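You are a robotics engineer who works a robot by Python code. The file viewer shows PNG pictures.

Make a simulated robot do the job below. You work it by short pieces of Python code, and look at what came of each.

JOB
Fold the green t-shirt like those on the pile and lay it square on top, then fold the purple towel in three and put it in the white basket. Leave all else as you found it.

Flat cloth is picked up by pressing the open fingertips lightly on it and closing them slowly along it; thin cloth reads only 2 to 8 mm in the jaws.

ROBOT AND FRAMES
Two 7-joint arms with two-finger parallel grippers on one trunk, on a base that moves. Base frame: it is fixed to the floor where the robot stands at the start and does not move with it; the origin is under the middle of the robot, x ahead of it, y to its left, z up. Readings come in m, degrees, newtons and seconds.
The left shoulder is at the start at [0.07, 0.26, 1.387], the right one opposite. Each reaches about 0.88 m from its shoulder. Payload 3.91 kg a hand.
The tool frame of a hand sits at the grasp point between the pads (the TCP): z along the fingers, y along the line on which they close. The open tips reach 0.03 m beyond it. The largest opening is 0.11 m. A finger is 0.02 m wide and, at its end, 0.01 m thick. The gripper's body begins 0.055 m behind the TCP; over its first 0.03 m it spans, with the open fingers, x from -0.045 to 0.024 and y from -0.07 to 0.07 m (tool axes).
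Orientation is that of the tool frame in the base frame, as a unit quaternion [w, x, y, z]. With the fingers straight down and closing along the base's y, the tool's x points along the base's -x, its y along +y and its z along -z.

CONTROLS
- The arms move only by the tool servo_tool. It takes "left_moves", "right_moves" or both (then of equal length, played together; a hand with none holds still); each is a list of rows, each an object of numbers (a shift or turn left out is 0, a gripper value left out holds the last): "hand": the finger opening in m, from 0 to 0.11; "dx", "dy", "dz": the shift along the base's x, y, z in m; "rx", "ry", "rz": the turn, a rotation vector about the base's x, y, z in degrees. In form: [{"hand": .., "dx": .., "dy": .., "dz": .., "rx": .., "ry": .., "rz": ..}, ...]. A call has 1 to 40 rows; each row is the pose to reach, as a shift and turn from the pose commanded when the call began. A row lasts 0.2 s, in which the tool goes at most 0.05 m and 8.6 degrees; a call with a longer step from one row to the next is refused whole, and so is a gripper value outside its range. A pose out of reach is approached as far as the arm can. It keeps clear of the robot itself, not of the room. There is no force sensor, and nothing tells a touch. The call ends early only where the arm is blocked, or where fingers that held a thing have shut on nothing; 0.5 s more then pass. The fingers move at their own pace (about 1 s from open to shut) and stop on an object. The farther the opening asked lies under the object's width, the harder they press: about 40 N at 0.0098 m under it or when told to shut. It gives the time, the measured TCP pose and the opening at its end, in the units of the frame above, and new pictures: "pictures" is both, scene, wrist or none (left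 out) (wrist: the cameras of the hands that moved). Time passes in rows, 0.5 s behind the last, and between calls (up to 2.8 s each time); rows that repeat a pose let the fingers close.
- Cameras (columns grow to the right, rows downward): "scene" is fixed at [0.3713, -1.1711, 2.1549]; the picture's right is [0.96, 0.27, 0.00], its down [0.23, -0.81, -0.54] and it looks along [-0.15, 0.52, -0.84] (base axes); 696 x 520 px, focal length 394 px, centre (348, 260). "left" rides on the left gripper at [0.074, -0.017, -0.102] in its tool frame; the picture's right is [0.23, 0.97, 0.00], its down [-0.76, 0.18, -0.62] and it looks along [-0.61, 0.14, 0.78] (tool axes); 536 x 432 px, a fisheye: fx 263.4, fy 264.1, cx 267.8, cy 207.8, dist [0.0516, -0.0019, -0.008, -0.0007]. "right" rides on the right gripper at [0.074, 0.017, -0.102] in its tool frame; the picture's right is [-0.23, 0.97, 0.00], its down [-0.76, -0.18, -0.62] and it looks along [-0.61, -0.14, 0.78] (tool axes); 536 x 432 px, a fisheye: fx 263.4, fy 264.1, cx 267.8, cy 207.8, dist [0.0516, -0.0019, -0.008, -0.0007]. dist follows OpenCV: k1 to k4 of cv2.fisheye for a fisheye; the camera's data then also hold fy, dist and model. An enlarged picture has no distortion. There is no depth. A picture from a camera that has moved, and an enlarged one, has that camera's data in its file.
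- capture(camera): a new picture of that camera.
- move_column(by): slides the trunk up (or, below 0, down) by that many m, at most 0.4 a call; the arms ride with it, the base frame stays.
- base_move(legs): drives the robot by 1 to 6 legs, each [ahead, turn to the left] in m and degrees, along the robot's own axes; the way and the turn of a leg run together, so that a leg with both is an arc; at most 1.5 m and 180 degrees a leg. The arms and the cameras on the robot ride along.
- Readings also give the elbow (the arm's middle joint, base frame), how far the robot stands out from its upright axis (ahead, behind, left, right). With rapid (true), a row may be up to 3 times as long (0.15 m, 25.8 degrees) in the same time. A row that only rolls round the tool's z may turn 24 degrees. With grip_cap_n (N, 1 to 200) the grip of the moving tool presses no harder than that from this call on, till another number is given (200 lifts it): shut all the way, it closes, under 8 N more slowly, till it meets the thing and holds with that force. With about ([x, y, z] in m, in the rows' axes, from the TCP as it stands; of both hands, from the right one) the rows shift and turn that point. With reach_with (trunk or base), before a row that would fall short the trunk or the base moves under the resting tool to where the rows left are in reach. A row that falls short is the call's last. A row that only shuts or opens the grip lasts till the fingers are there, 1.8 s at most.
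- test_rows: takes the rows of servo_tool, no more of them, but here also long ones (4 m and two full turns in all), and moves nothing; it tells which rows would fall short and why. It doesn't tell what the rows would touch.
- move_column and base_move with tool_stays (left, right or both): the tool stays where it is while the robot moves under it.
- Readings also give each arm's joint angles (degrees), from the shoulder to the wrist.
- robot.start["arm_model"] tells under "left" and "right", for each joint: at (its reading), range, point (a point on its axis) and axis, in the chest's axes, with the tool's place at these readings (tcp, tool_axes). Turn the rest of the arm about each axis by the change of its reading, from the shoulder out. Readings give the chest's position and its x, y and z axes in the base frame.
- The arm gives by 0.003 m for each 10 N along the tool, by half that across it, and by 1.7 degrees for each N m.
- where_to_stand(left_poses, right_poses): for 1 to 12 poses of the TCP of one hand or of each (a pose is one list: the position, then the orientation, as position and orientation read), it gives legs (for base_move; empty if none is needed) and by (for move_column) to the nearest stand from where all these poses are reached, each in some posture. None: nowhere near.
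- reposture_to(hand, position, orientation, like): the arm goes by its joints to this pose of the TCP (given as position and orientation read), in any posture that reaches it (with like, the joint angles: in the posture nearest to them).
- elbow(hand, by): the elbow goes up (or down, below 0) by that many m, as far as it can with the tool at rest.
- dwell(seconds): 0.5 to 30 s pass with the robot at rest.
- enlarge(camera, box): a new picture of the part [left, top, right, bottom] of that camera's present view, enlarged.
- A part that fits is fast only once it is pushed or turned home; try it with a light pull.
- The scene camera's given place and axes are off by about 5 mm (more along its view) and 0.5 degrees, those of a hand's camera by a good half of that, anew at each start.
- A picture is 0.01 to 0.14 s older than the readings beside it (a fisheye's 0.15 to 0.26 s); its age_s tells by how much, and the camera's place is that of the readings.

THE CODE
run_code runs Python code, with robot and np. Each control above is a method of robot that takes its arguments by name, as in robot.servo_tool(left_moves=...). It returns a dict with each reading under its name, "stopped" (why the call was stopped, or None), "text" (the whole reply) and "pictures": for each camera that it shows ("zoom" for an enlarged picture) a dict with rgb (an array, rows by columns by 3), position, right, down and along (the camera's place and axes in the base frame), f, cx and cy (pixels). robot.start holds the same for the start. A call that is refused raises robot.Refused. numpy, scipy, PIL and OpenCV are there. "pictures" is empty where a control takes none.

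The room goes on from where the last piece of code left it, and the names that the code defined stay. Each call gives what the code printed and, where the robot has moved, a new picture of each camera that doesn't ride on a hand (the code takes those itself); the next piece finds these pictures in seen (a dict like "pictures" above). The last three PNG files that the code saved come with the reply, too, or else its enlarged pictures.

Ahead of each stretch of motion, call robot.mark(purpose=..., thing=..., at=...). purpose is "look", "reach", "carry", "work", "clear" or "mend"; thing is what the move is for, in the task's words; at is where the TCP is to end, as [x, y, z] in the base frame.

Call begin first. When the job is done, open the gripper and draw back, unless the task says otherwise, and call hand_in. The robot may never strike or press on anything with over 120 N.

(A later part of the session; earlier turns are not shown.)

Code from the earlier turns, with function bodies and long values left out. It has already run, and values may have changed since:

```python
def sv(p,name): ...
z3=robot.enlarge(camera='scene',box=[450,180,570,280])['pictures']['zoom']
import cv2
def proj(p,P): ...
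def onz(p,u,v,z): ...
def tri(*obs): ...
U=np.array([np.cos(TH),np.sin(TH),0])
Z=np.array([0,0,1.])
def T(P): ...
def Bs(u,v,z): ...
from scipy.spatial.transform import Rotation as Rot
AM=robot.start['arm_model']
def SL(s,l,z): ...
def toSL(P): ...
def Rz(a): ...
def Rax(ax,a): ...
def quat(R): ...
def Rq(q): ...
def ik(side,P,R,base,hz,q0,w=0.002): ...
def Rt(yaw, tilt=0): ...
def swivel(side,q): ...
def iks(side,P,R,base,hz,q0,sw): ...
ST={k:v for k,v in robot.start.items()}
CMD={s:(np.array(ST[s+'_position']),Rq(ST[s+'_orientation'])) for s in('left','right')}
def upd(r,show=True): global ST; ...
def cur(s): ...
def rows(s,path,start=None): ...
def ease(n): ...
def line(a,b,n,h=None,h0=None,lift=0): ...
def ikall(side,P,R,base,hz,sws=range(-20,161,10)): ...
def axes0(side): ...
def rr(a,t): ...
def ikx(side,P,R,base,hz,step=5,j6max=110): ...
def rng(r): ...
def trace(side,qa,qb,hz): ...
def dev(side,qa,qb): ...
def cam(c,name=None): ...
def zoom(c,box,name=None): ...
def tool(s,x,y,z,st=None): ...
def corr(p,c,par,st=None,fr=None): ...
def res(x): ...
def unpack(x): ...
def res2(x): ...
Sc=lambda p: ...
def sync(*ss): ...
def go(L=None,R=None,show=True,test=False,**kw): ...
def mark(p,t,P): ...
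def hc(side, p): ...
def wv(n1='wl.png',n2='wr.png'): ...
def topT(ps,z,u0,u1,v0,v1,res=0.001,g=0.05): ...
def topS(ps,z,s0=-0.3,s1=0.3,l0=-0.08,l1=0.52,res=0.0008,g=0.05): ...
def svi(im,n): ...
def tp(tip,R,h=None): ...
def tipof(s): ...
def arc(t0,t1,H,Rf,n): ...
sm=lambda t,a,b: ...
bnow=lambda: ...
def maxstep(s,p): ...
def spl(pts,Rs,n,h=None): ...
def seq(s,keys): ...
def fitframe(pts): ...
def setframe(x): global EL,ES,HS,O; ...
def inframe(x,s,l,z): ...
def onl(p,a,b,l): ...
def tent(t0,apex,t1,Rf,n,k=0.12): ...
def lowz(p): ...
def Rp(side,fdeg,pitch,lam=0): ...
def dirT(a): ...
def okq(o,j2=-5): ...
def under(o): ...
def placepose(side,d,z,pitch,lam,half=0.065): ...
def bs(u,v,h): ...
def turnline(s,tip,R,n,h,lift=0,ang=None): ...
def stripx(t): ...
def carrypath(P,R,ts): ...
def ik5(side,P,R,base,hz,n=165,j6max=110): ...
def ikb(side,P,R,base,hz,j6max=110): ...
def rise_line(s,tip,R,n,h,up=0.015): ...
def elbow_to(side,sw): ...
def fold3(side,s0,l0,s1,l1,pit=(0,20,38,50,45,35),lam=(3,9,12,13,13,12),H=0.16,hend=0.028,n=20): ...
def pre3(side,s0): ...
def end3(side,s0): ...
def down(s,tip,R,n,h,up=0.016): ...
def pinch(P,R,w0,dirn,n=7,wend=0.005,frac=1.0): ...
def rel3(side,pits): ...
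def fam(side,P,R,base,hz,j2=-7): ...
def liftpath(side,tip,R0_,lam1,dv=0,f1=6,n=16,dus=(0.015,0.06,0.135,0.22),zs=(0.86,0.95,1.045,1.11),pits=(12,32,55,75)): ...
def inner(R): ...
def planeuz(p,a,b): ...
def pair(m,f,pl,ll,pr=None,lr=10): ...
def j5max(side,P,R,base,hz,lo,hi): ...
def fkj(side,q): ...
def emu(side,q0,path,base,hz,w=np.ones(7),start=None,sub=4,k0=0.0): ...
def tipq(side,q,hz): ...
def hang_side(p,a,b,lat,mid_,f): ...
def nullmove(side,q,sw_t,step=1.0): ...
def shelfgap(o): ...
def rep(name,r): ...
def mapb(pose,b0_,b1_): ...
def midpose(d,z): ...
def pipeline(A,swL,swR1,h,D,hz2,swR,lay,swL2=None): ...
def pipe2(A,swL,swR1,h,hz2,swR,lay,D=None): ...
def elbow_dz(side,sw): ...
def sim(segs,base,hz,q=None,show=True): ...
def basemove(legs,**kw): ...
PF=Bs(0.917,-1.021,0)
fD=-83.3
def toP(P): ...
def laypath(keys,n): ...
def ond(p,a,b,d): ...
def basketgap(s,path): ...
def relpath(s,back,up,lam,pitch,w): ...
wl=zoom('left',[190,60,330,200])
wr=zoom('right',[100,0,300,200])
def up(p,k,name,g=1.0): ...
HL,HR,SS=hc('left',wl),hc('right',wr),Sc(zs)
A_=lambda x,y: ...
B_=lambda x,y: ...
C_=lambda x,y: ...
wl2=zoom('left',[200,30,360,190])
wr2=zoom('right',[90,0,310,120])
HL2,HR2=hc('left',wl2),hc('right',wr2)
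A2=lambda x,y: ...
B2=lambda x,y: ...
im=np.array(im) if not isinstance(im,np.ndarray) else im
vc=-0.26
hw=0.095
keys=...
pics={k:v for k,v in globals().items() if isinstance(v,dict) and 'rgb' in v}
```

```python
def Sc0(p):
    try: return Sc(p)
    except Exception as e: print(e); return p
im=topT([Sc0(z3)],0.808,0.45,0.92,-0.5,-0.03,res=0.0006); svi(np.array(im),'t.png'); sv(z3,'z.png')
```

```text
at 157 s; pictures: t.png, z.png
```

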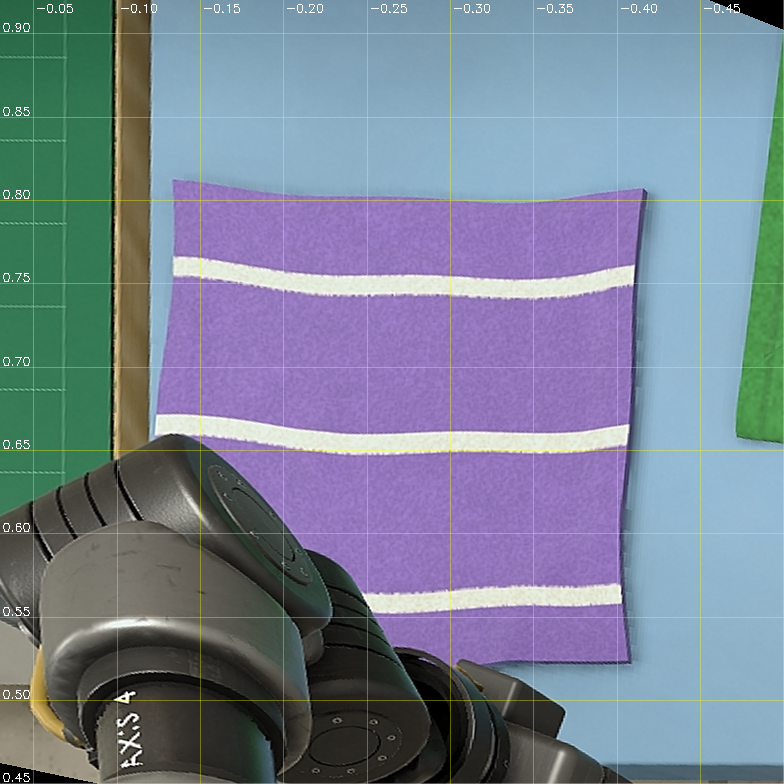

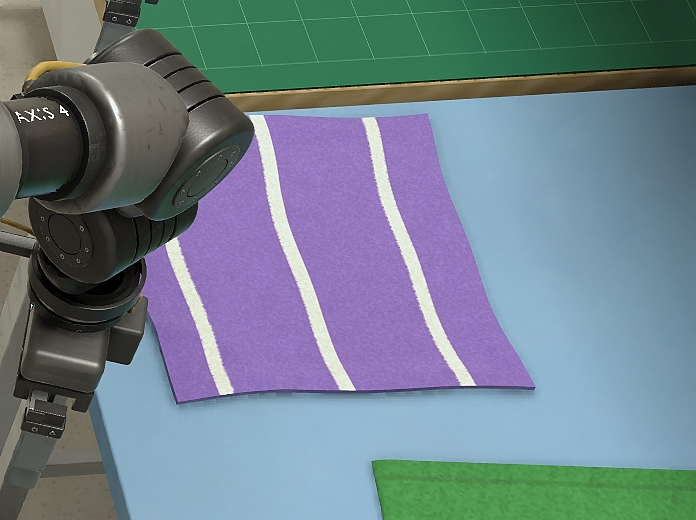

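```python
vc=-0.27; hw=0.095
keys=[('np',0.535,0.803,3),('nap',0.617,0.88,-5),('ne15',0.695,0.825,-15),('ne5',0.695,0.825,-5),('fp',0.79,0.803,0),('fap',0.71,0.885,20),('fe',0.64,0.83,35)]
for ub in (0.17,0.22):
  for hz_ in (1.15,1.22,1.29,1.36,1.42):
    print(ub,hz_,end=' | ')
    for nm,u_,z_,pit in keys:
        P,R,_=tp(Bs(u_,vc+hw,z_),Rp('left',0,pit,0))
        print(nm,fam('left',P,R,bs(ub,vc,0),hz_),end=' ')
    print()
print(ST.keys()); print({k:ST[k] for k in ST if 'stand' in k or 'out' in k})
```

```text
0.17 1.15 | np [[117, 156]] nap [[116, 160]] ne15 [[128, 157]] ne5 [[118, 157]] fp [[124, 158]] fap [[118, 161]] fe [[142, 151]] 
0.17 1.22 | np [[113, 151]] nap [[114, 157]] ne15 [[125, 156]] ne5 [[114, 154]] fp [[119, 157]] fap [[114, 158]] fe [[41, 84], [138, 147]] 
0.17 1.29 | np [[106, 147]] nap [[110, 153]] ne15 [[124, 155]] ne5 [[108, 152]] fp [[25, 157]] fap [[2, 29], [105, 154]] fe [[24, 66], [124, 145]] 
0.17 1.36 | np [[-10, 29], [91, 141]] nap [[104, 149]] ne15 [[139, 156]] ne5 [[98, 151]] fp [[24, 87]] fap [[5, 20], [88, 150]] fe [[-11, 144]] 
0.17 1.42 | np [[-6, 11], [64, 138]] nap [[-3, 8], [96, 146]] ne15 [[48, 76]] ne5 [[8, 151]] fp none fap [[-2, 146]] fe [[-15, 134]] 
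0.22 1.15 | np [[120, 149]] nap [[115, 162]] ne15 [[120, 156]] ne5 [[115, 157]] fp [[117, 156]] fap [[122, 165]] fe none 
0.22 1.22 | np [[117, 144]] nap [[113, 157]] ne15 [[117, 154]] ne5 [[111, 154]] fp [[111, 154]] fap [[119, 160]] fe [[42, 103]] 
0.22 1.29 | np [[109, 142]] nap [[109, 153]] ne15 [[113, 152]] ne5 [[106, 150]] fp [[100, 153]] fap [[8, 19], [113, 155]] fe [[15, 92]] 
0.22 1.36 | np [[-15, 36], [95, 139]] nap [[104, 148]] ne15 [[110, 150]] ne5 [[-1, 8], [97, 148]] fp [[9, 152]] fap [[-1, 37], [99, 150]] fe [[-18, 17], [56, 77], [116, 137]] 
0.22 1.42 | np [[2, 5], [68, 133]] nap [[-5, 2], [96, 144]] ne15 [[25, 44], [105, 151]] ne5 [[8, 21], [77, 147]] fp [[12, 126]] fap [[-3, 145]] fe [[-20, 136]] 
dict_keys(['stopped', 'text', 'time_s', 'left_position', 'left_orientation', 'left_grip_width', 'left_joint angles', 'left_elbow', 'right_position', 'right_orientation', 'right_grip_width', 'right_joint angles', 'right_elbow', "left joints allow a turn about the tool's z of", "right joints allow a turn about the tool's z of", 'trunk travel left (down, up)', 'robot x, y, heading', 'stands out', 'chest position', 'chest axes', 'pictures'])
{"left joints allow a turn about the tool's z of": [160.0, -220.0], "right joints allow a turn about the tool's z of": [240.0, -260.0], 'stands out': [0.73, 0.28, 0.53, 0.32]}
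at 157 s; pictures: none, as the robot has not moved
```

```python
ub,vb=0.22,-0.28
B1=bs(-0.04,vb,0); B2=bs(ub,vb,0); b0=bnow(); HZ=1.39
q0={s:np.array(ST[s+'_joint angles']) for s in ('left','right')}
for s,sg in (('left',1),('right',-1)):
    a=mapb(CMD[s],b0,B1); print(s,T(a[0]))
    tgt=tp(Bs(0.535-0.26,vc+sg*hw,0.92),Rp(s,0,3,0))
    for nm,dz in (('ride',HZ-1.2105),('stay',0)):
        q=q0[s]
        if nm=='stay':
            r=emu(s,q,[(a[0]-Z*(HZ-1.2105)*k/6,a[1],None) for k in range(1,7)],B1,1.2105); q=r[-1]['q']; print('  col',rep(s,r))
        p=line((a[0]+Z*dz,a[1]),tgt[:2],14)
        r=emu(s,q,p,B1,HZ); print(' ',nm,rep(s,r),[int(o['sw']) for o in r])
    sols=[o for o in ikb(s,tgt[0],tgt[1],B1,HZ) if okq(o,-7)]
    print(rng(sols)); 
    o=min(sols,key=lambda o:abs(o['sw']-118)); print(o['sw'],o['q'].round(),T(o['E']))
    qs=[q0[s]+(o['q']-q0[s])*t for t in np.linspace(0,1,21)]; P=np.array([fkj(s,q)[0] for q in qs]); d=P[-1]-P[0]; d/=np.linalg.norm(d)
    dev=np.linalg.norm((P-P[0])-np.outer((P-P[0])@d,d),axis=1); print('  joint-line dev',dev.max().round(3),'min z',(P[:,2].min()+HZ).round(3))
```

```text
left [ 0.6605 -0.0683  0.9529]
  ride left err 0.000 j2min 10 j3 108 j5 83 j6 42 j4min 84 shelf 0.252 Ez 1.17 | end sw 107 q [70, 11, -109, 124, -84, -32, 115] [57, 57, 57, 59, 60, 62, 72, 84, 94, 101, 106, 107, 107, 107]
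  col left err 0.000 j2min 25 j3 38 j5 54 j6 12 j4min 55 shelf 0.313 Ez 0.96 | end sw 60 q [41, 26, -38, 56, -41, 0, -57]
  stay left err 0.000 j2min 10 j3 108 j5 83 j6 54 j4min 63 shelf 0.305 Ez 1.10 | end sw 107 q [70, 11, -109, 124, -84, -32, 115] [58, 57, 55, 55, 54, 53, 53, 60, 80, 91, 100, 105, 106, 107]
[[112, 146]]
117.82579759243293 [  77.    8. -119.  124.  -73.  -30.  116.] [0.3947 0.0044 1.2878]
  joint-line dev 0.151 min z 0.95
right [ 0.5754 -0.1997  0.9643]
  ride right err 0.029 j2min -1 j3 76 j5 26 j6 114 j4min 91 shelf 0.374 Ez 1.01 | end sw 0 q [-4, 3, -36, 124, -4, -115, -51] [51, 49, 46, 43, 40, 36, 33, 30, 28, 26, 17, 2, 1, 0]
  col right err 0.000 j2min -5 j3 86 j5 28 j6 87 j4min 66 shelf 0.413 Ez 0.95 | end sw 51 q [45, -5, -87, 66, 28, -68, -2]
  stay right err 0.053 j2min -3 j3 85 j5 26 j6 114 j4min 70 shelf 0.407 Ez 1.01 | end sw -2 q [-5, 1, -33, 124, -9, -115, -50] [51, 50, 48, 45, 40, 35, 29, 23, 19, 15, 13, 11, 10, -2]
[[111, 140]]
117.93151606437131 [  77.    4. -119.  122.  -72.  -29.  117.] [ 0.3967 -0.5406  1.2925]
  joint-line dev 0.172 min z 0.95
at 157 s; pictures: none, as the robot has not moved
```

```python
print(AM['left']['range'])
def tpath(s,keys,n=5,start=None):
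    sg=1 if s=='left' else -1; out=[]; a=None
    for u_,z_,pit in keys:
        b_=tp(Bs(u_,vc+sg*hw,z_),Rp(s,0,pit,0))
        if a is not None: out+=line(a[:2],b_[:2],n)
        a=b_
    return out
K=[(0.545,0.90,3),(0.545,0.802,3),(0.56,0.802,3),(0.615,0.86,-8),(0.67,0.825,-20),(0.71,0.822,-15),(0.75,0.86,-5),(0.78,0.802,0),(0.765,0.802,0),(0.71,0.865,20),(0.655,0.835,35),(0.61,0.83,30),(0.62,0.85,10),(0.62,0.803,10),(0.62,0.98,5)]
for ub_,hz_ in ((0.22,1.39),(0.2,1.38),(0.2,1.35),(0.18,1.35),(0.18,1.32),(0.2,1.32)):
  for sw in (110,122):
    for s,sg in (('left',1),):
        B=bs(ub_,vc,0); P,R,_=tp(Bs(K[0][0],vc+sg*hw,K[0][1]),Rp(s,0,3,0))
        sols=[o for o in ikb(s,P,R,B,hz_) if okq(o,-7)]; o=min(sols,key=lambda o:abs(o['sw']-sw))
        r=emu(s,o['q'],tpath(s,K),B,hz_); print(ub_,hz_,int(o['sw']),rep(s,r),'j4max',int(max(x['q'][3] for x in r)),[int(x['sw']) for x in r[4::5]])
```

```text
[[-66.0, 170.0], [-23.0, 147.0], [-147.0, 147.0], [2.0, 144.0], [-84.0, 84.0], [-115.0, 115.0], [-172.0, 172.0]]
0.22 1.39 110 left err 0.000 j2min -1 j3 122 j5 83 j6 68 j4min 43 shelf 0.064 Ez 1.17 | end sw 108 q [79, 13, -102, 117, -84, -21, 105] j4max 117 [105, 106, 110, 126, 131, 123, 132, 127, 114, 111, 104, 106, 105, 108]
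0.22 1.39 121 left err 0.000 j2min -3 j3 132 j5 69 j6 64 j4min 47 shelf 0.070 Ez 1.21 | end sw 121 q [88, 10, -115, 118, -70, -18, 106] j4max 118 [118, 119, 122, 136, 140, 134, 141, 137, 127, 124, 119, 119, 118, 121]
0.2 1.38 110 left err 0.000 j2min -4 j3 121 j5 82 j6 66 j4min 36 shelf 0.066 Ez 1.18 | end sw 109 q [81, 14, -101, 114, -82, -18, 101] j4max 114 [106, 107, 111, 130, 138, 126, 140, 131, 115, 112, 107, 107, 107, 109]
0.2 1.38 121 left err 0.000 j2min -5 j3 132 j5 68 j6 61 j4min 41 shelf 0.073 Ez 1.22 | end sw 121 q [90, 11, -114, 116, -69, -15, 103] j4max 115 [118, 119, 123, 139, 145, 136, 146, 140, 127, 125, 121, 120, 120, 121]
0.2 1.35 111 left err 0.000 j2min -1 j3 121 j5 82 j6 64 j4min 45 shelf 0.066 Ez 1.18 | end sw 111 q [86, 13, -101, 118, -82, -14, 104] j4max 118 [108, 108, 111, 126, 131, 124, 132, 127, 116, 115, 113, 110, 109, 111]
0.2 1.35 121 left err 0.000 j2min -2 j3 130 j5 73 j6 60 j4min 49 shelf 0.073 Ez 1.21 | end sw 121 q [93, 11, -112, 118, -71, -12, 105] j4max 119 [118, 119, 122, 135, 139, 134, 140, 136, 126, 127, 125, 120, 120, 121]
0.18 1.35 110 left err 0.000 j2min -5 j3 119 j5 82 j6 62 j4min 33 shelf 0.068 Ez 1.18 | end sw 110 q [86, 14, -100, 113, -82, -13, 99] j4max 115 [107, 108, 111, 133, 143, 128, 144, 133, 115, 114, 111, 109, 109, 110]
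0.18 1.35 121 left err 0.000 j2min -6 j3 130 j5 69 j6 58 j4min 39 shelf 0.076 Ez 1.22 | end sw 122 q [94, 12, -112, 114, -70, -10, 101] j4max 116 [119, 119, 122, 140, 147, 138, 149, 142, 126, 126, 124, 121, 121, 122]
0.18 1.32 113 left err 0.000 j2min -2 j3 121 j5 80 j6 59 j4min 43 shelf 0.070 Ez 1.18 | end sw 113 q [91, 14, -102, 116, -80, -9, 102] j4max 119 [110, 110, 112, 129, 136, 128, 136, 130, 117, 119, 118, 113, 112, 113]
0.18 1.32 122 left err 0.000 j2min -3 j3 129 j5 73 j6 56 j4min 47 shelf 0.076 Ez 1.21 | end sw 122 q [98, 12, -111, 117, -70, -7, 103] j4max 120 [119, 120, 122, 137, 142, 136, 142, 138, 127, 129, 128, 122, 122, 122]
0.2 1.32 114 left err 0.000 j2min 0 j3 125 j5 83 j6 60 j4min 53 shelf 0.068 Ez 1.17 | end sw 116 q [93, 13, -104, 120, -79, -9, 107] j4max 123 [110, 111, 113, 125, 129, 125, 130, 126, 118, 122, 123, 115, 114, 116]
0.2 1.32 121 left err 0.000 j2min -1 j3 129 j5 79 j6 58 j4min 55 shelf 0.072 Ez 1.20 | end sw 121 q [97, 12, -110, 121, -72, -8, 107] j4max 123 [118, 118, 120, 131, 135, 131, 136, 133, 125, 129, 128, 121, 120, 121]
at 157 s; pictures: none, as the robot has not moved
```

```python
ub,vb,HZ=0.20,-0.27,1.35
B1=bs(-0.05,vb,0); rngs=np.random.default_rng(0); best={}
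import time; t0=time.time()
for s,sg in (('left',1),('right',-1)):
    a=mapb(CMD[s],b0,B1); a=(a[0]+Z*(HZ-1.2105),a[1])
    tgt=tp(Bs(0.545-0.25,vc+sg*hw,0.92),Rp(s,0,3,0))
    res=[]
    for it in range(60):
        mid=line(a,tgt[:2],2)[0]
        dp=rngs.normal(0,0.06,3); dr=rngs.normal(0,22,3)
        Pm=mid[0]+dp; Rm=Rot.from_rotvec(np.radians(dr)).as_matrix()@mid[1]
        p=spl([a[0]+a[1][:,2]*0.03,Pm+Rm[:,2]*0.03,tgt[0]+tgt[1][:,2]*0.03],[a[1],Rm,tgt[1]],14)
        r=emu(s,q0[s],p,B1,HZ,sub=2); Q=np.array([o['q'] for o in r])
        if max(o['err'] for o in r)<0.002 and Q[:,1].min()>-6:
            res.append((abs(r[-1]['sw']-118)+np.linalg.norm(dp)*40+np.linalg.norm(dr)*0.1,dp,dr,rep(s,r),np.abs(np.diff(np.vstack([q0[s],Q]),axis=0)).max()))
    res.sort(key=lambda x:x[0]); best[s]=res
    for x in res[:4]: print(round(x[0],1),T(x[1]).round(2),T(x[2]).round(),x[3],round(x[4]))
print(time.time()-t0)
```

```text
7.9 [ 0.02 -0.06  0.09] [21. 12. 26.] left err 0.000 j2min 4 j3 114 j5 82 j6 39 j4min 87 shelf 0.268 Ez 1.16 | end sw 118 q [83, 8, -114, 124, -74, -23, 115] 32
9.9 [-0.06  0.01 -0.01] [13.  0.  8.] left err 0.000 j2min 9 j3 109 j5 83 j6 45 j4min 85 shelf 0.269 Ez 1.14 | end sw 112 q [78, 10, -108, 124, -81, -24, 114] 27
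10.2 [ 0.05  0.07 -0.  ] [32. 21. 25.] left err 0.000 j2min 8 j3 116 j5 83 j6 37 j4min 84 shelf 0.266 Ez 1.16 | end sw 115 q [81, 9, -112, 124, -77, -23, 115] 30
10.4 [ 0.04 -0.07  0.05] [ 12. -20.   4.] left err 0.000 j2min 4 j3 110 j5 83 j6 60 j4min 86 shelf 0.269 Ez 1.13 | end sw 113 q [79, 9, -110, 124, -79, -23, 114] 44
16.5 [ 0.07  0.01 -0.01] [ 11. -39.  30.] right err 0.000 j2min 1 j3 105 j5 83 j6 87 j4min 93 shelf 0.390 Ez 1.13 | end sw 109 q [76, 11, -106, 124, -84, -24, 114] 50
3.5595314502716064
at 157 s; pictures: none, as the robot has not moved
```

```python
mark('reach','purple towel',Bs(0.545,vc,0.83))
r=basemove([[-0.495,0],[0,42.2]])
```

```text
left SL [-0.5503  0.2744  0.9524] T [ 0.6512 -0.0556  0.9524] w 0.0296 q [49.7, 32.7, -32.1, 80.0, -56.9, -13.7, -34.3] elbow [0.2823 0.1781 1.019 ]
right SL [-0.4184  0.3595  0.9635] T [ 0.5688 -0.1892  0.9635] w 0.0296 q [55.7, -2.8, -77.2, 88.7, 26.2, -91.1, -11.0] elbow [ 0.3428 -0.4829  1.004 ]
base [0.0546, -0.2746, 21.5] [-0.0441 -0.2765] chest z 1.2105 t 162.8
at 163 s; pictures: scene
```

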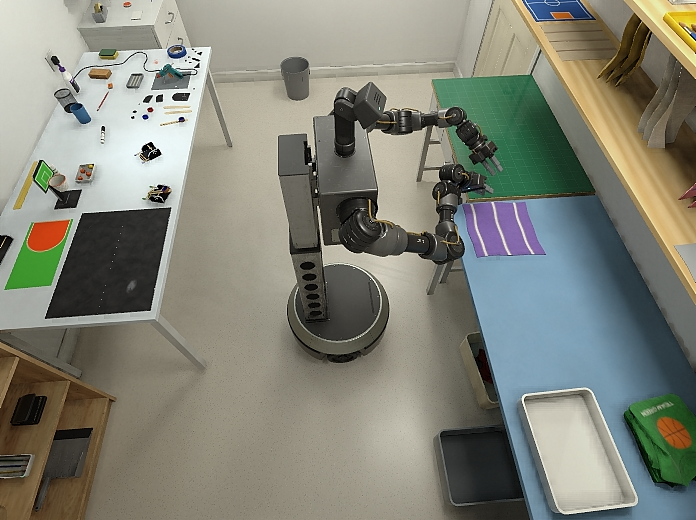

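```python
zt=zoom('scene',[440,180,570,278]); ZT0=Sc(zt)
svi(np.array(topT([ZT0],0.808,0.45,0.88,-0.48,-0.05,res=0.0006)),'t.png')
zb=zoom('scene',[490,380,676,520],'zb.png'); ZB0=Sc(zb)
pr=cam('right'); pl=cam('left')
svi(np.hstack([np.array(topT([hc('right',pr)],0.808,0.45,0.88,-0.48,-0.05,res=0.0008)),np.array(topT([hc('left',pl)],0.808,0.45,0.88,-0.48,-0.05,res=0.0008))]),'t2.png')
```

```text
at 163 s; pictures: t.png, zb.png, t2.png
```

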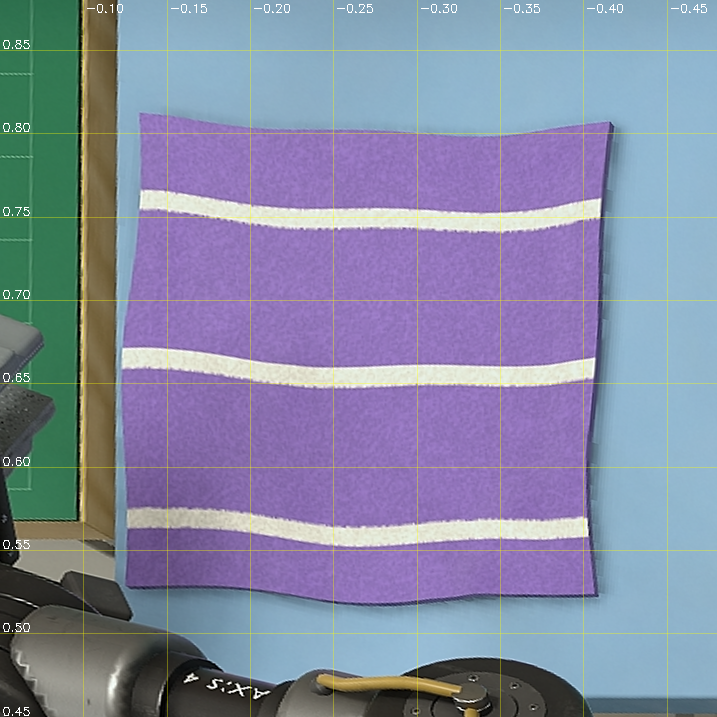

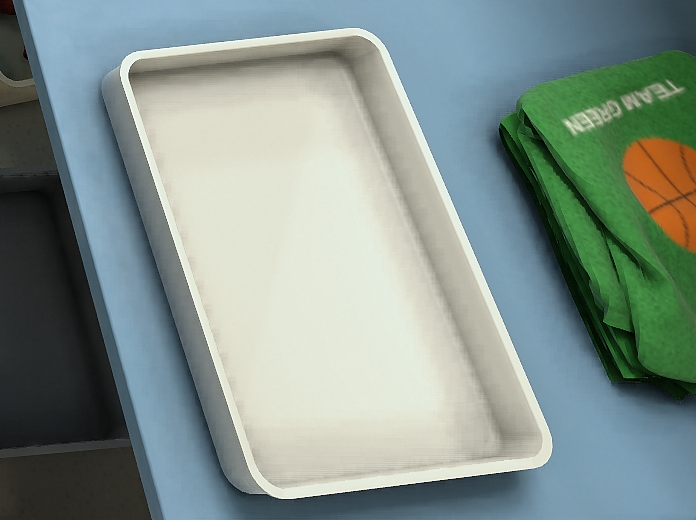

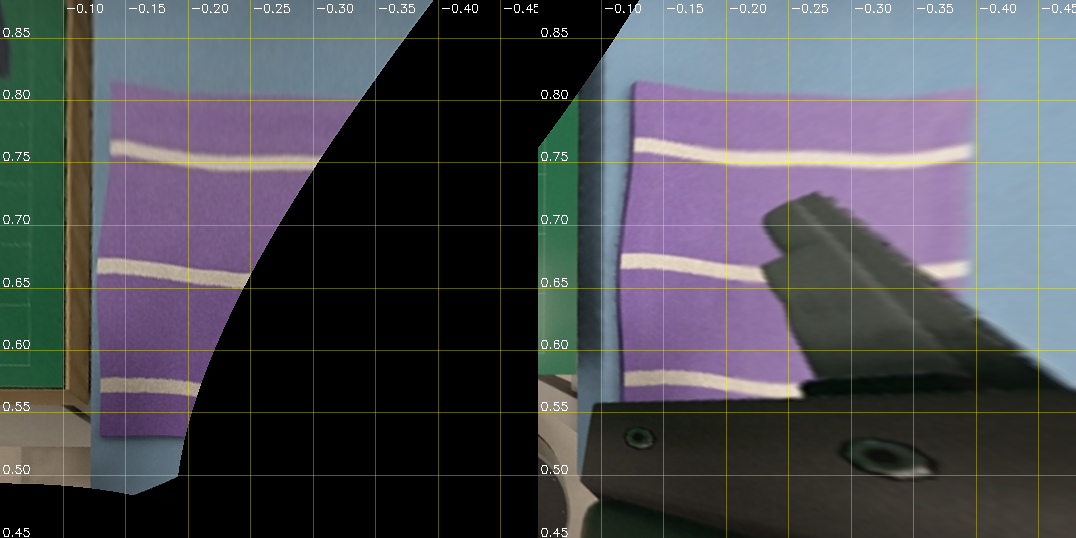

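```python
vc=-0.268; hw=0.092
B2=bs(0.20,-0.272,0); bn=bnow()
HOV={}
for s,sg in (('left',1),('right',-1)):
    tgt=mapb(tp(Bs(0.545,vc+sg*hw,0.90),Rp(s,0,3,0))[:2],B2,bn)
    sols=[o for o in ikb(s,tgt[0],tgt[1],bn,HZ) if okq(o,-7)]; o=min(sols,key=lambda o:abs(o['sw']-117))
    qn=np.array(ST[s+'_joint angles']); HOV[s]=(tgt,o['q'])
    Rb=Rz(bn[2]); bb=np.array([bn[0],bn[1],HZ])
    print(s,o['sw'],o['q'].round())
    for t in np.linspace(0,1,6):
        p,R,J,Pn=fkj(s,qn+(o['q']-qn)*t); print('   ',T(Rb@p+bb).round(2),'E',T(Rb@Pn[3]+bb).round(2),'W',T(Rb@Pn[5]+bb).round(2))
r=upd(robot.move_column(by=HZ-ST['chest position'][2])); sync()
```

```text
left 117.34664163923313 [  80.    9. -115.  121.  -73.  -25.  112.]
    [ 0.65 -0.05  1.09] E [0.28 0.18 1.16] W [0.54 0.06 1.19]
    [ 0.59 -0.17  1.07] E [0.31 0.15 1.17] W [ 0.51 -0.05  1.19]
    [ 0.5  -0.25  1.04] E [0.34 0.11 1.19] W [ 0.46 -0.14  1.18]
    [ 0.41 -0.27  1.  ] E [0.36 0.08 1.21] W [ 0.4  -0.19  1.16]
    [ 0.34 -0.25  0.96] E [0.38 0.05 1.24] W [ 0.34 -0.2   1.14]
    [ 0.3  -0.18  0.93] E [0.39 0.02 1.27] W [ 0.29 -0.18  1.12]
right 117.10722327604894 [  80.    7. -115.  121.  -73.  -25.  112.]
    [ 0.57 -0.19  1.1 ] E [ 0.34 -0.48  1.14] W [ 0.41 -0.19  1.21]
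    [ 0.53 -0.12  1.12] E [ 0.36 -0.49  1.17] W [ 0.37 -0.19  1.2 ]
    [ 0.46 -0.09  1.09] E [ 0.37 -0.51  1.19] W [ 0.33 -0.2   1.17]
    [ 0.38 -0.12  1.02] E [ 0.38 -0.52  1.22] W [ 0.3  -0.24  1.14]
    [ 0.32 -0.21  0.96] E [ 0.39 -0.53  1.24] W [ 0.29 -0.29  1.12]
    [ 0.3  -0.36  0.93] E [ 0.4  -0.55  1.27] W [ 0.29 -0.36  1.12]
left SL [-0.55    0.2739  1.0911] T [ 0.6516 -0.0558  1.0911] w 0.0296 q [49.8, 32.7, -32.2, 80.0, -56.9, -13.7, -34.1] elbow [0.2833 0.1778 1.158 ]
right SL [-0.4184  0.3597  1.1021] T [ 0.5687 -0.1892  1.1021] w 0.0296 q [55.7, -2.8, -77.2, 88.8, 26.0, -91.2, -10.8] elbow [ 0.3428 -0.4829  1.143 ]
base [0.0545, -0.2746, 21.5] [-0.0442 -0.2765] chest z 1.3491 t 165.1
at 165 s; pictures: scene
```

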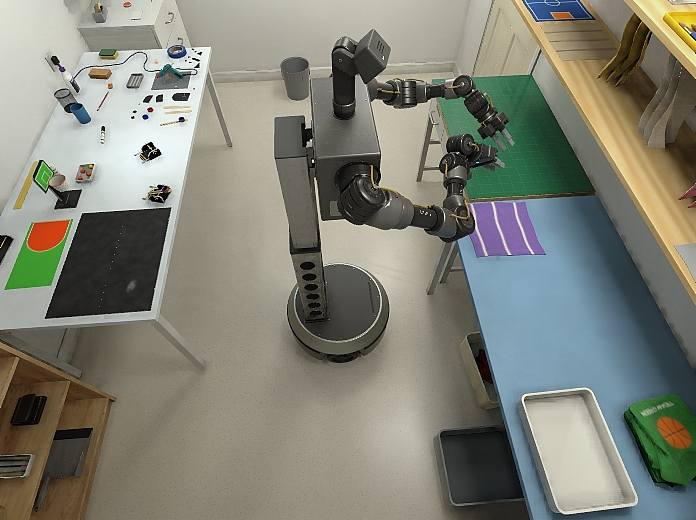

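```python
def quat(R): x,y,z,w=Rot.from_matrix(R).as_quat(); return [float(w),float(x),float(y),float(z)]
for s in ('right','left'):
    (P,R),q=HOV[s]
    try:
        r=upd(robot.reposture_to(hand=s,position=[float(x) for x in P],orientation=quat(R),like=[float(x) for x in q])); sync()
    except robot.Refused as e:
        print(s,'refused',e); break
```

```text
left SL [-0.55    0.2742  1.092 ] T [ 0.6514 -0.0559  1.092 ] w 0.0296 q [49.8, 32.7, -32.2, 79.9, -56.9, -13.7, -34.2] elbow [0.2833 0.1778 1.159 ]
right SL [-0.2541  0.6322  0.9298] T [ 0.2996 -0.3592  0.9298] w 0.0296 q [80.2, 7.0, -115.7, 120.5, -72.5, -24.6, 112.5] elbow [ 0.4004 -0.549   1.273 ]
base [0.0546, -0.2746, 21.5] [-0.0441 -0.2765] chest z 1.35 t 168.0
left SL [-0.4388  0.6322  0.9299] T [ 0.2957 -0.1745  0.9299] w 0.0296 q [79.3, 9.0, -114.7, 121.5, -73.9, -25.5, 112.1] elbow [0.3883 0.0206 1.268 ]
right SL [-0.2545  0.6322  0.9298] T [ 0.2996 -0.3588  0.9298] w 0.0296 q [80.2, 6.9, -115.7, 120.3, -72.6, -24.6, 112.4] elbow [ 0.3995 -0.5487  1.273 ]
base [0.0546, -0.2746, 21.5] [-0.0441 -0.2765] chest z 1.3503 t 171.3
at 171 s; pictures: scene
```

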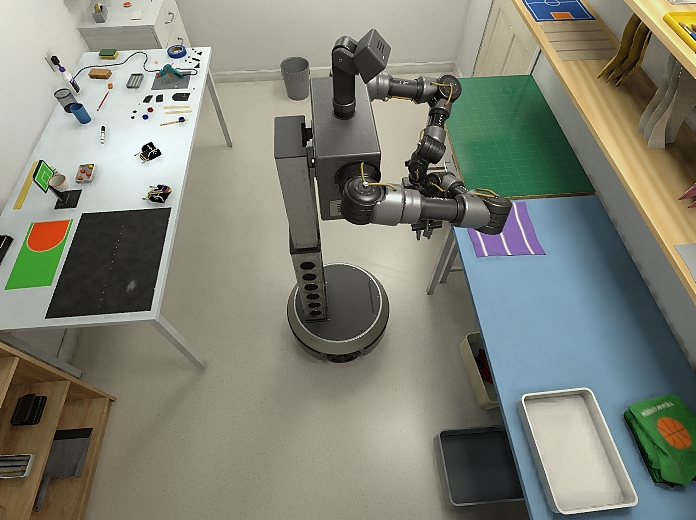

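```python
zl_=zoom('scene',[380,215,500,305],'z.png'); S_=Sc(seen['scene'])
print(T(onz(S_,430,293,0)),T(onz(S_,419,181,0)))
pl=cam('left','l.png');pr=cam('right','r.png')
```

```text
[ 0.5202 -0.145   0.    ] [0.6173 0.7883 0.    ]
at 171 s; pictures: z.png, l.png, r.png
```

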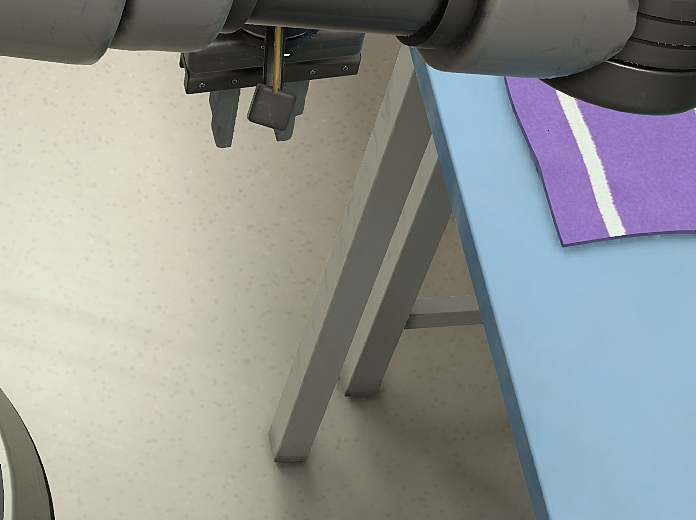

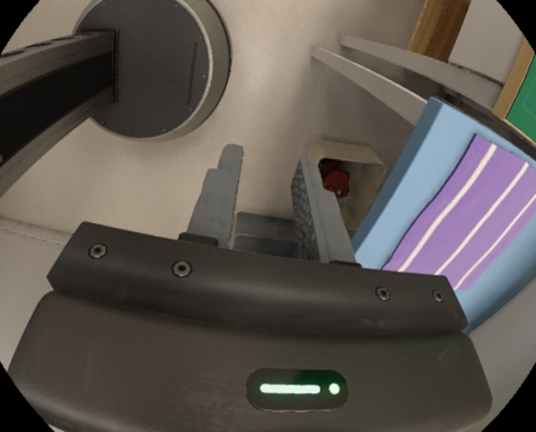

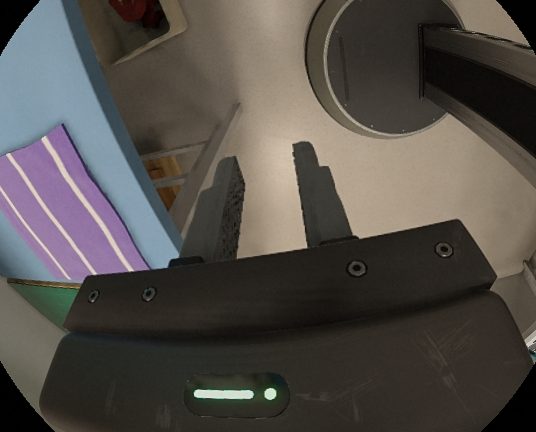

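```python
r=basemove([[0.243,-1.2]])
pl=cam('left','l.png');pr=cam('right','r.png')
def tv(z=0.808,u0=0.47,u1=0.85,v0=-0.46,v1=-0.08,res=0.0007,name='t2.png'):
    global pl,pr
    pl=cam('left');pr=cam('right')
    svi(np.hstack([np.array(topT([hc('left',pl)],z,u0,u1,v0,v1,res=res)),np.array(topT([hc('right',pr)],z,u0,u1,v0,v1,res=res))]),name)
tv()
```

```text
left SL [-0.4272  0.3862  0.9308] T [ 0.542  -0.181   0.9308] w 0.0296 q [79.3, 9.0, -114.7, 121.5, -73.9, -25.4, 112.0] elbow [0.6402 0.0127 1.268 ]
right SL [-0.2434  0.3902  0.9308] T [ 0.5418 -0.3648  0.9308] w 0.0296 q [80.2, 6.9, -115.7, 120.3, -72.6, -24.6, 112.4] elbow [ 0.6397 -0.5565  1.273 ]
base [0.2803, -0.1879, 19.7] [ 0.1977 -0.2735] chest z 1.3504 t 173.2
at 173 s; pictures: scene, l.png, r.png, t2.png
```

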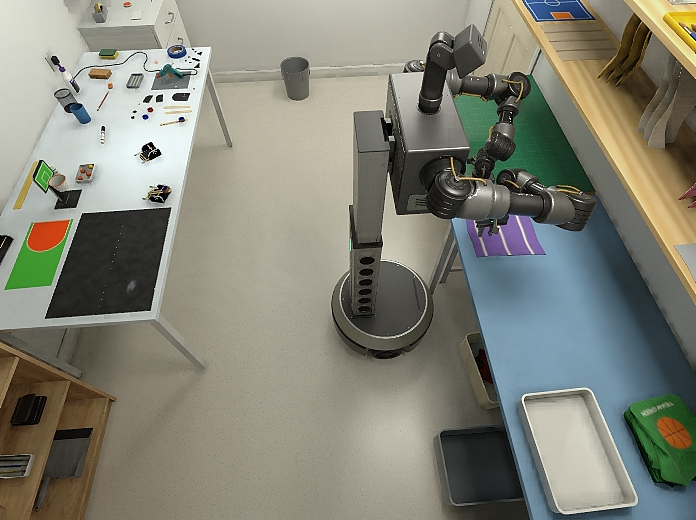

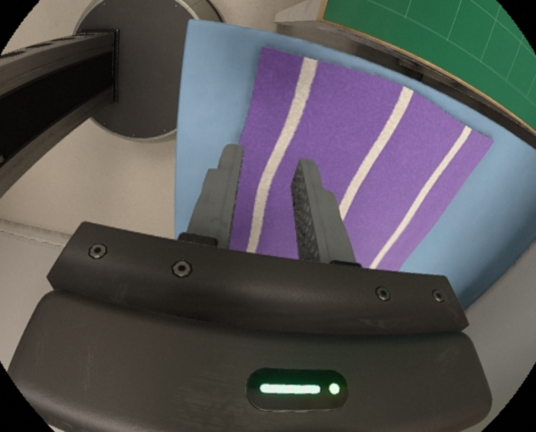

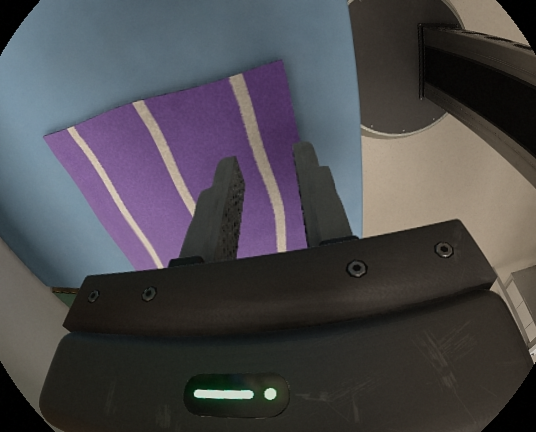

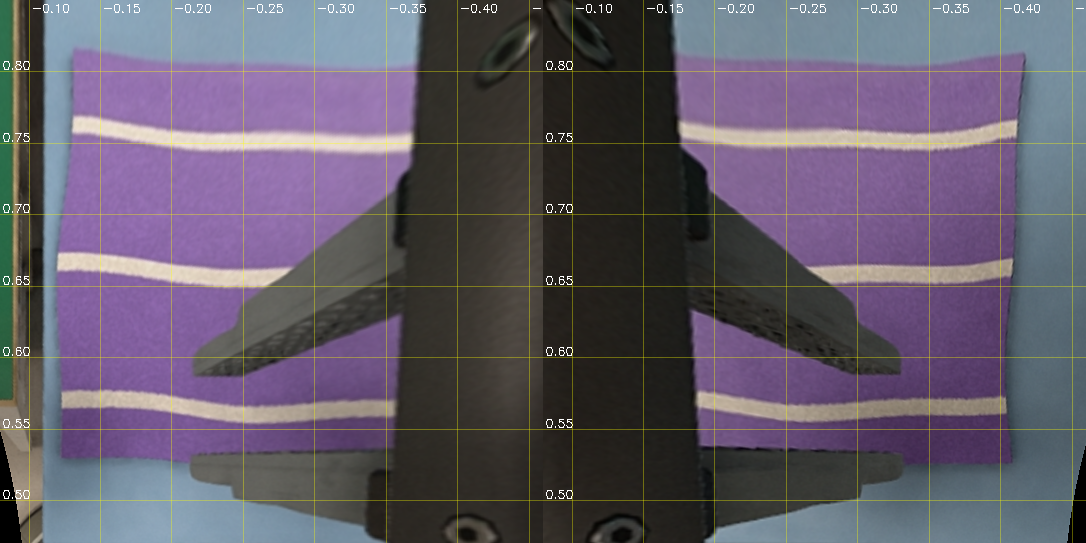

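```python
vc=-0.266; hw=0.10; VV={'left':vc+hw,'right':vc-hw}; UE={'left':0.529,'right':0.526}
w0=0.031
PP={}
for s in VV:
    PP[s]=line(CMD[s],tp(Bs(UE[s]+0.003+w0/2,VV[s],0.816),Rp(s,0,2,0))[:2],4,h=0.033)
mark('reach','purple towel',PP['right'][-1][0])
sim(PP,bnow(),ST['chest position'][2])
r=go(PP['left'],PP['right'])
def wv2(box=[150,50,390,270]):
    global wl,wr
    wl=zoom('left',box); wr=zoom('right',box)
    svi(np.hstack([wl['rgb'],wr['rgb']]),'w.png')
wv2(); tv(u0=0.49,u1=0.62,v0=-0.43,v1=-0.10,res=0.0005)
```

```text
left err 0.000 j2min 10 j3 118 j5 72 j6 31 j4min 108 shelf 0.138 Ez 1.21 | end sw 114 q [70, 13, -119, 109, -64, -31, 95]
right err 0.000 j2min 6 j3 119 j5 71 j6 29 j4min 106 shelf 0.142 Ez 1.21 | end sw 114 q [71, 8, -120, 106, -64, -29, 97]
left SL [-0.4428  0.3795  0.8454] T [ 0.5483 -0.1653  0.8454] w 0.0328 q [70.4, 12.3, -119.7, 108.8, -63.2, -30.6, 95.0] elbow [0.6191 0.0365 1.21  ]
right SL [-0.2428  0.3866  0.845 ] T [ 0.5454 -0.3653  0.845 ] w 0.0325 q [71.0, 7.5, -120.8, 106.6, -63.3, -29.1, 97.8] elbow [ 0.6208 -0.5613  1.212 ]
base [0.2802, -0.1879, 19.7] [ 0.1976 -0.2734] chest z 1.3504 t 174.5
at 174 s; pictures: scene, w.png, t2.png
```

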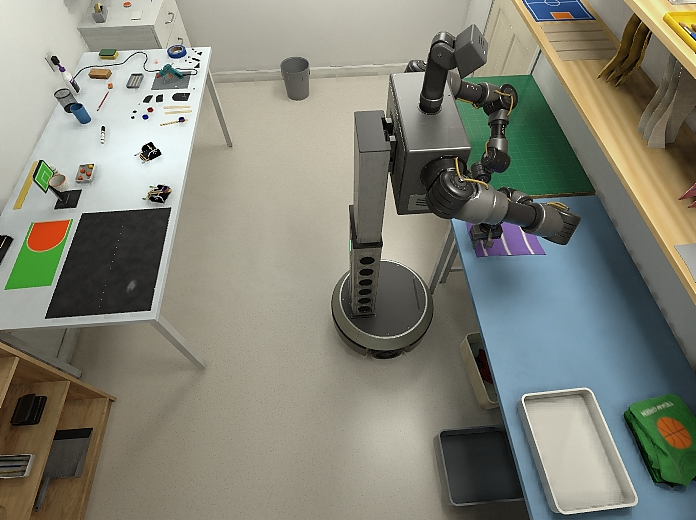

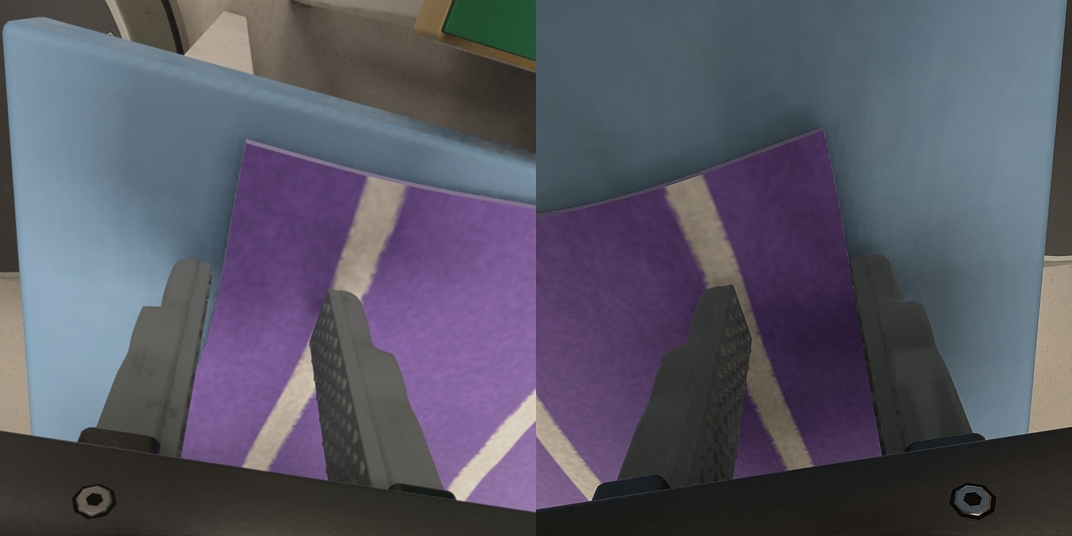

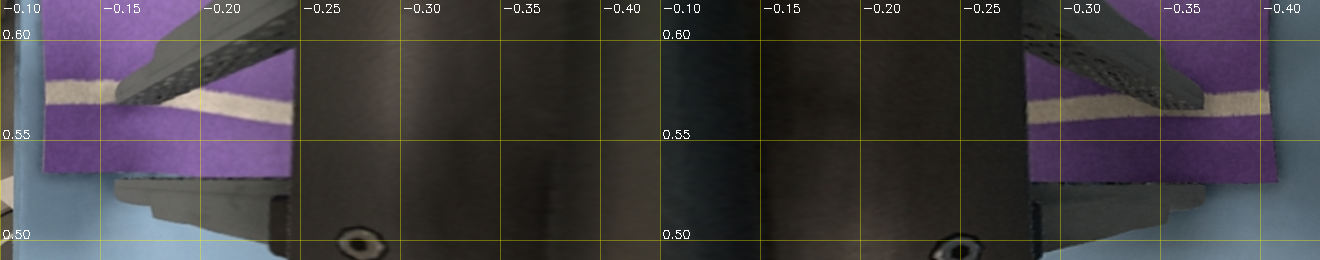

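```python
UE={'left':0.5335,'right':0.529}; w0=0.030; PP={}
for s in VV:
    R_=Rp(s,0,2,0); tip=Bs(UE[s]+0.003+w0/2,VV[s],0.8026); P_=tp(tip,R_)[0]
    PP[s]=[(P_+Z*0.005,R_,w0),(P_,R_,w0),(P_,R_,w0)]+pinch(P_,R_,w0,U,n=6,wend=0.008)
mark('reach','purple towel',PP['right'][-1][0])
r=go(PP['left'],PP['right']); wv2()
```

```text
left SL [-0.4413  0.3661  0.8336] T [ 0.5618 -0.1664  0.8336] w 0.0046 q [69.4, 12.6, -119.4, 104.4, -61.0, -29.4, 90.0] elbow [0.6166 0.0385 1.205 ]
right SL [-0.2426  0.3748  0.8338] T [ 0.5572 -0.3653  0.8338] w 0.0049 q [70.7, 8.0, -121.6, 102.9, -59.9, -27.6, 93.0] elbow [ 0.6195 -0.565   1.211 ]
base [0.2802, -0.1879, 19.7] [ 0.1976 -0.2734] chest z 1.3509 t 176.8
at 177 s; pictures: scene, w.png
```

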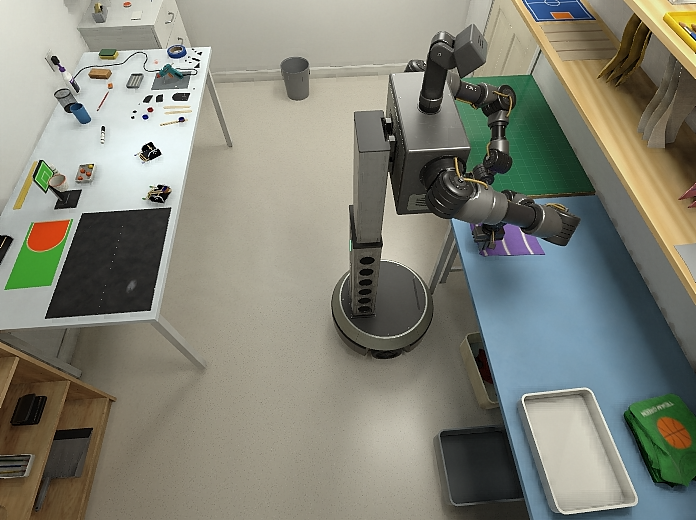

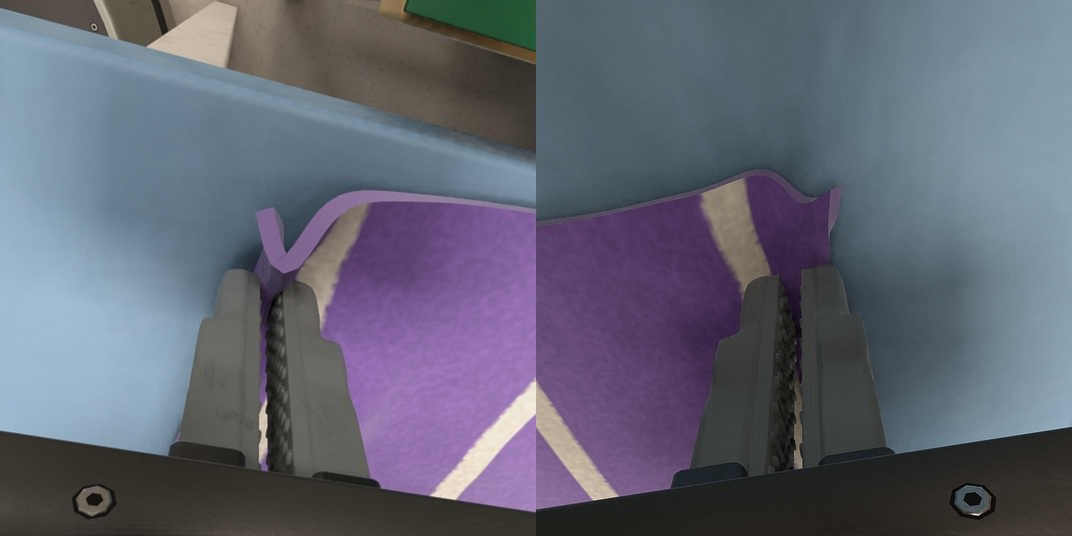

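```python
PP={}
for s in VV:
    t0=tipof(s); e=UE[s]
    apex=Bs(e+0.086,VV[s],0.861); t1=Bs(e+0.143,VV[s],0.821)
    PP[s]=tent(t0,apex,t1,lambda t,s=s:Rp(s,0,2-29*min(1,t*1.15),0),12)
    print(maxstep(s,PP[s]))
sim(PP,bnow(),ST['chest position'][2]); print(go(PP['left'],PP['right'],test=True)[:300])
```

```text
(np.float64(0.018), np.float64(3.5))
(np.float64(0.018), np.float64(3.5))
left err 0.000 j2min -4 j3 128 j5 69 j6 35 j4min 42 shelf 0.110 Ez 1.21 | end sw 151 q [73, -5, -129, 42, -69, 36, 51]
right err 0.000 j2min -9 j3 133 j5 67 j6 40 j4min 39 shelf 0.116 Ez 1.22 | end sw 156 q [73, -10, -133, 39, -66, 40, 53]
every row is in reach
at 177 s; pictures: scene
```

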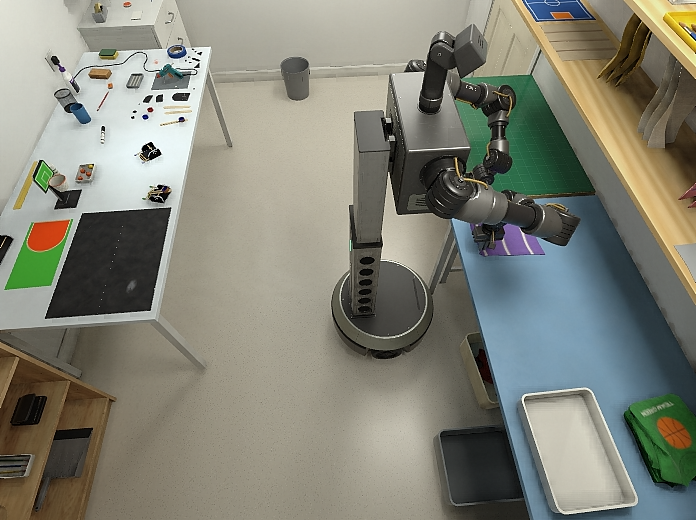

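```python
for s in VV:
    t0=tipof(s); e=UE[s]
    apex=Bs(e+0.086,VV[s],0.861); t1=Bs(e+0.143,VV[s],0.821)
    PP[s]=tent(t0,apex,t1,lambda t,s=s:Rp(s,0,2-25*min(1,t*1.15),0),12)
mark('work','purple towel',PP['right'][-1][0])
r=go(PP['left'],PP['right']); wv2([130,30,410,270]); z=zoom('scene',[450,195,560,278],'z.png')
```

```text
left SL [-0.4389  0.238   0.8481] T [ 0.6899 -0.1662  0.8481] w 0.0046 q [73.8, -0.5, -122.6, 51.0, -67.6, 25.6, 54.9] elbow [ 0.6287 -0.0471  1.229 ]
right SL [-0.2401  0.2466  0.8484] T [ 0.6854 -0.3652  0.8484] w 0.0038 q [73.8, -4.2, -124.6, 49.0, -66.5, 28.0, 56.6] elbow [ 0.6243 -0.4857  1.229 ]
base [0.2803, -0.1879, 19.7] [ 0.1977 -0.2735] chest z 1.3503 t 179.8
at 180 s; pictures: scene, w.png, z.png
```

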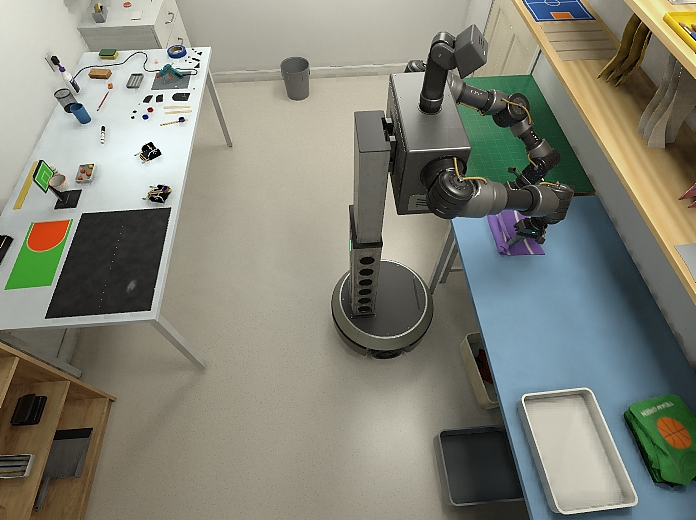

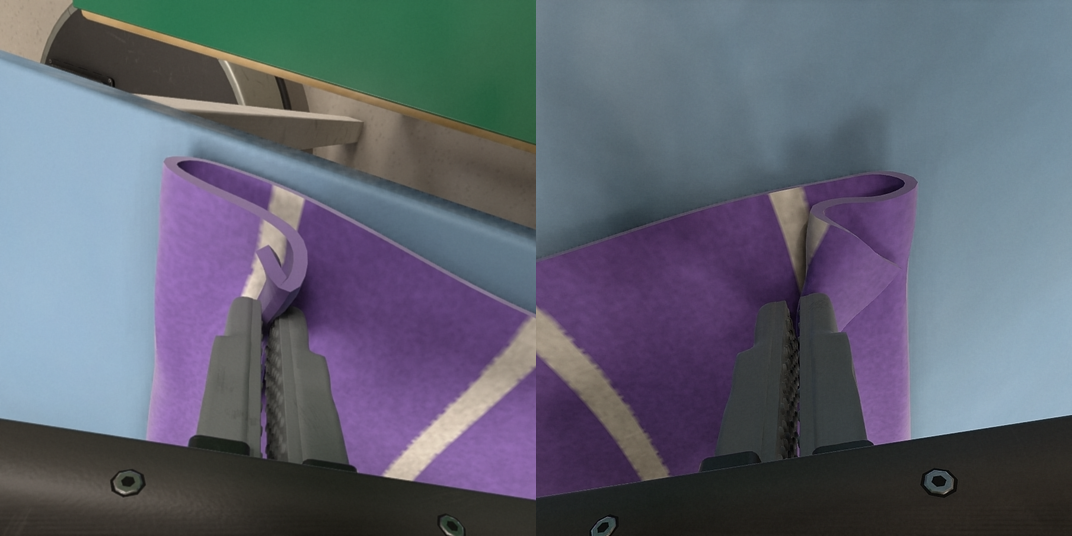

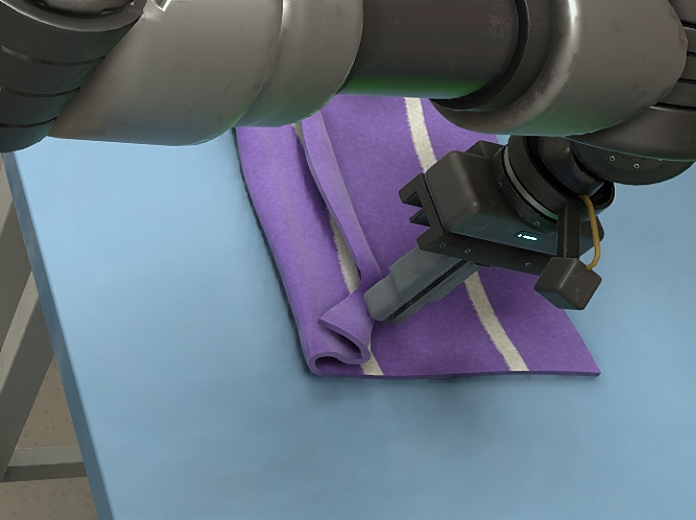

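```python
HL,HR,SS=hc('left',wl),hc('right',wr),Sc(z)
print('L fold',T(onz(HL,163,160,0.811)),'stripe',T(onz(HL,290,192,0.806)))
print('R fold',T(onz(HR,917-536,182,0.811)),'stripe',T(onz(HR,788-536,190,0.806)))
print('S fold',T(onz(SS,308,364,0.811)),'stripe',T(onz(SS,372,374,0.806)),'far',T(onz(SS,600,374,0.806)),'fold mid',T(onz(SS,240,160,0.811)))
print('R corner',T(tri((HR,897-536,266),(SS,320,320))[0]),'R bend',T(tri((HR,811-536,212),(SS,368,356))[0]))
print(wl['rgb'].shape)
```

```text
L fold [ 0.6217 -0.1239  0.811 ] stripe [ 0.6696 -0.1209  0.806 ]
R fold [ 0.6102 -0.3948  0.811 ] stripe [ 0.6593 -0.406   0.806 ]
S fold [ 0.6147 -0.3958  0.811 ] stripe [ 0.6566 -0.4037  0.806 ] far [ 0.8048 -0.4158  0.806 ] fold mid [ 0.6159 -0.2266  0.811 ]
R corner [ 0.6273 -0.3695  0.8207] R bend [ 0.6545 -0.3965  0.8134]
(536, 536, 3)
at 180 s; pictures: none, as the robot has not moved
```

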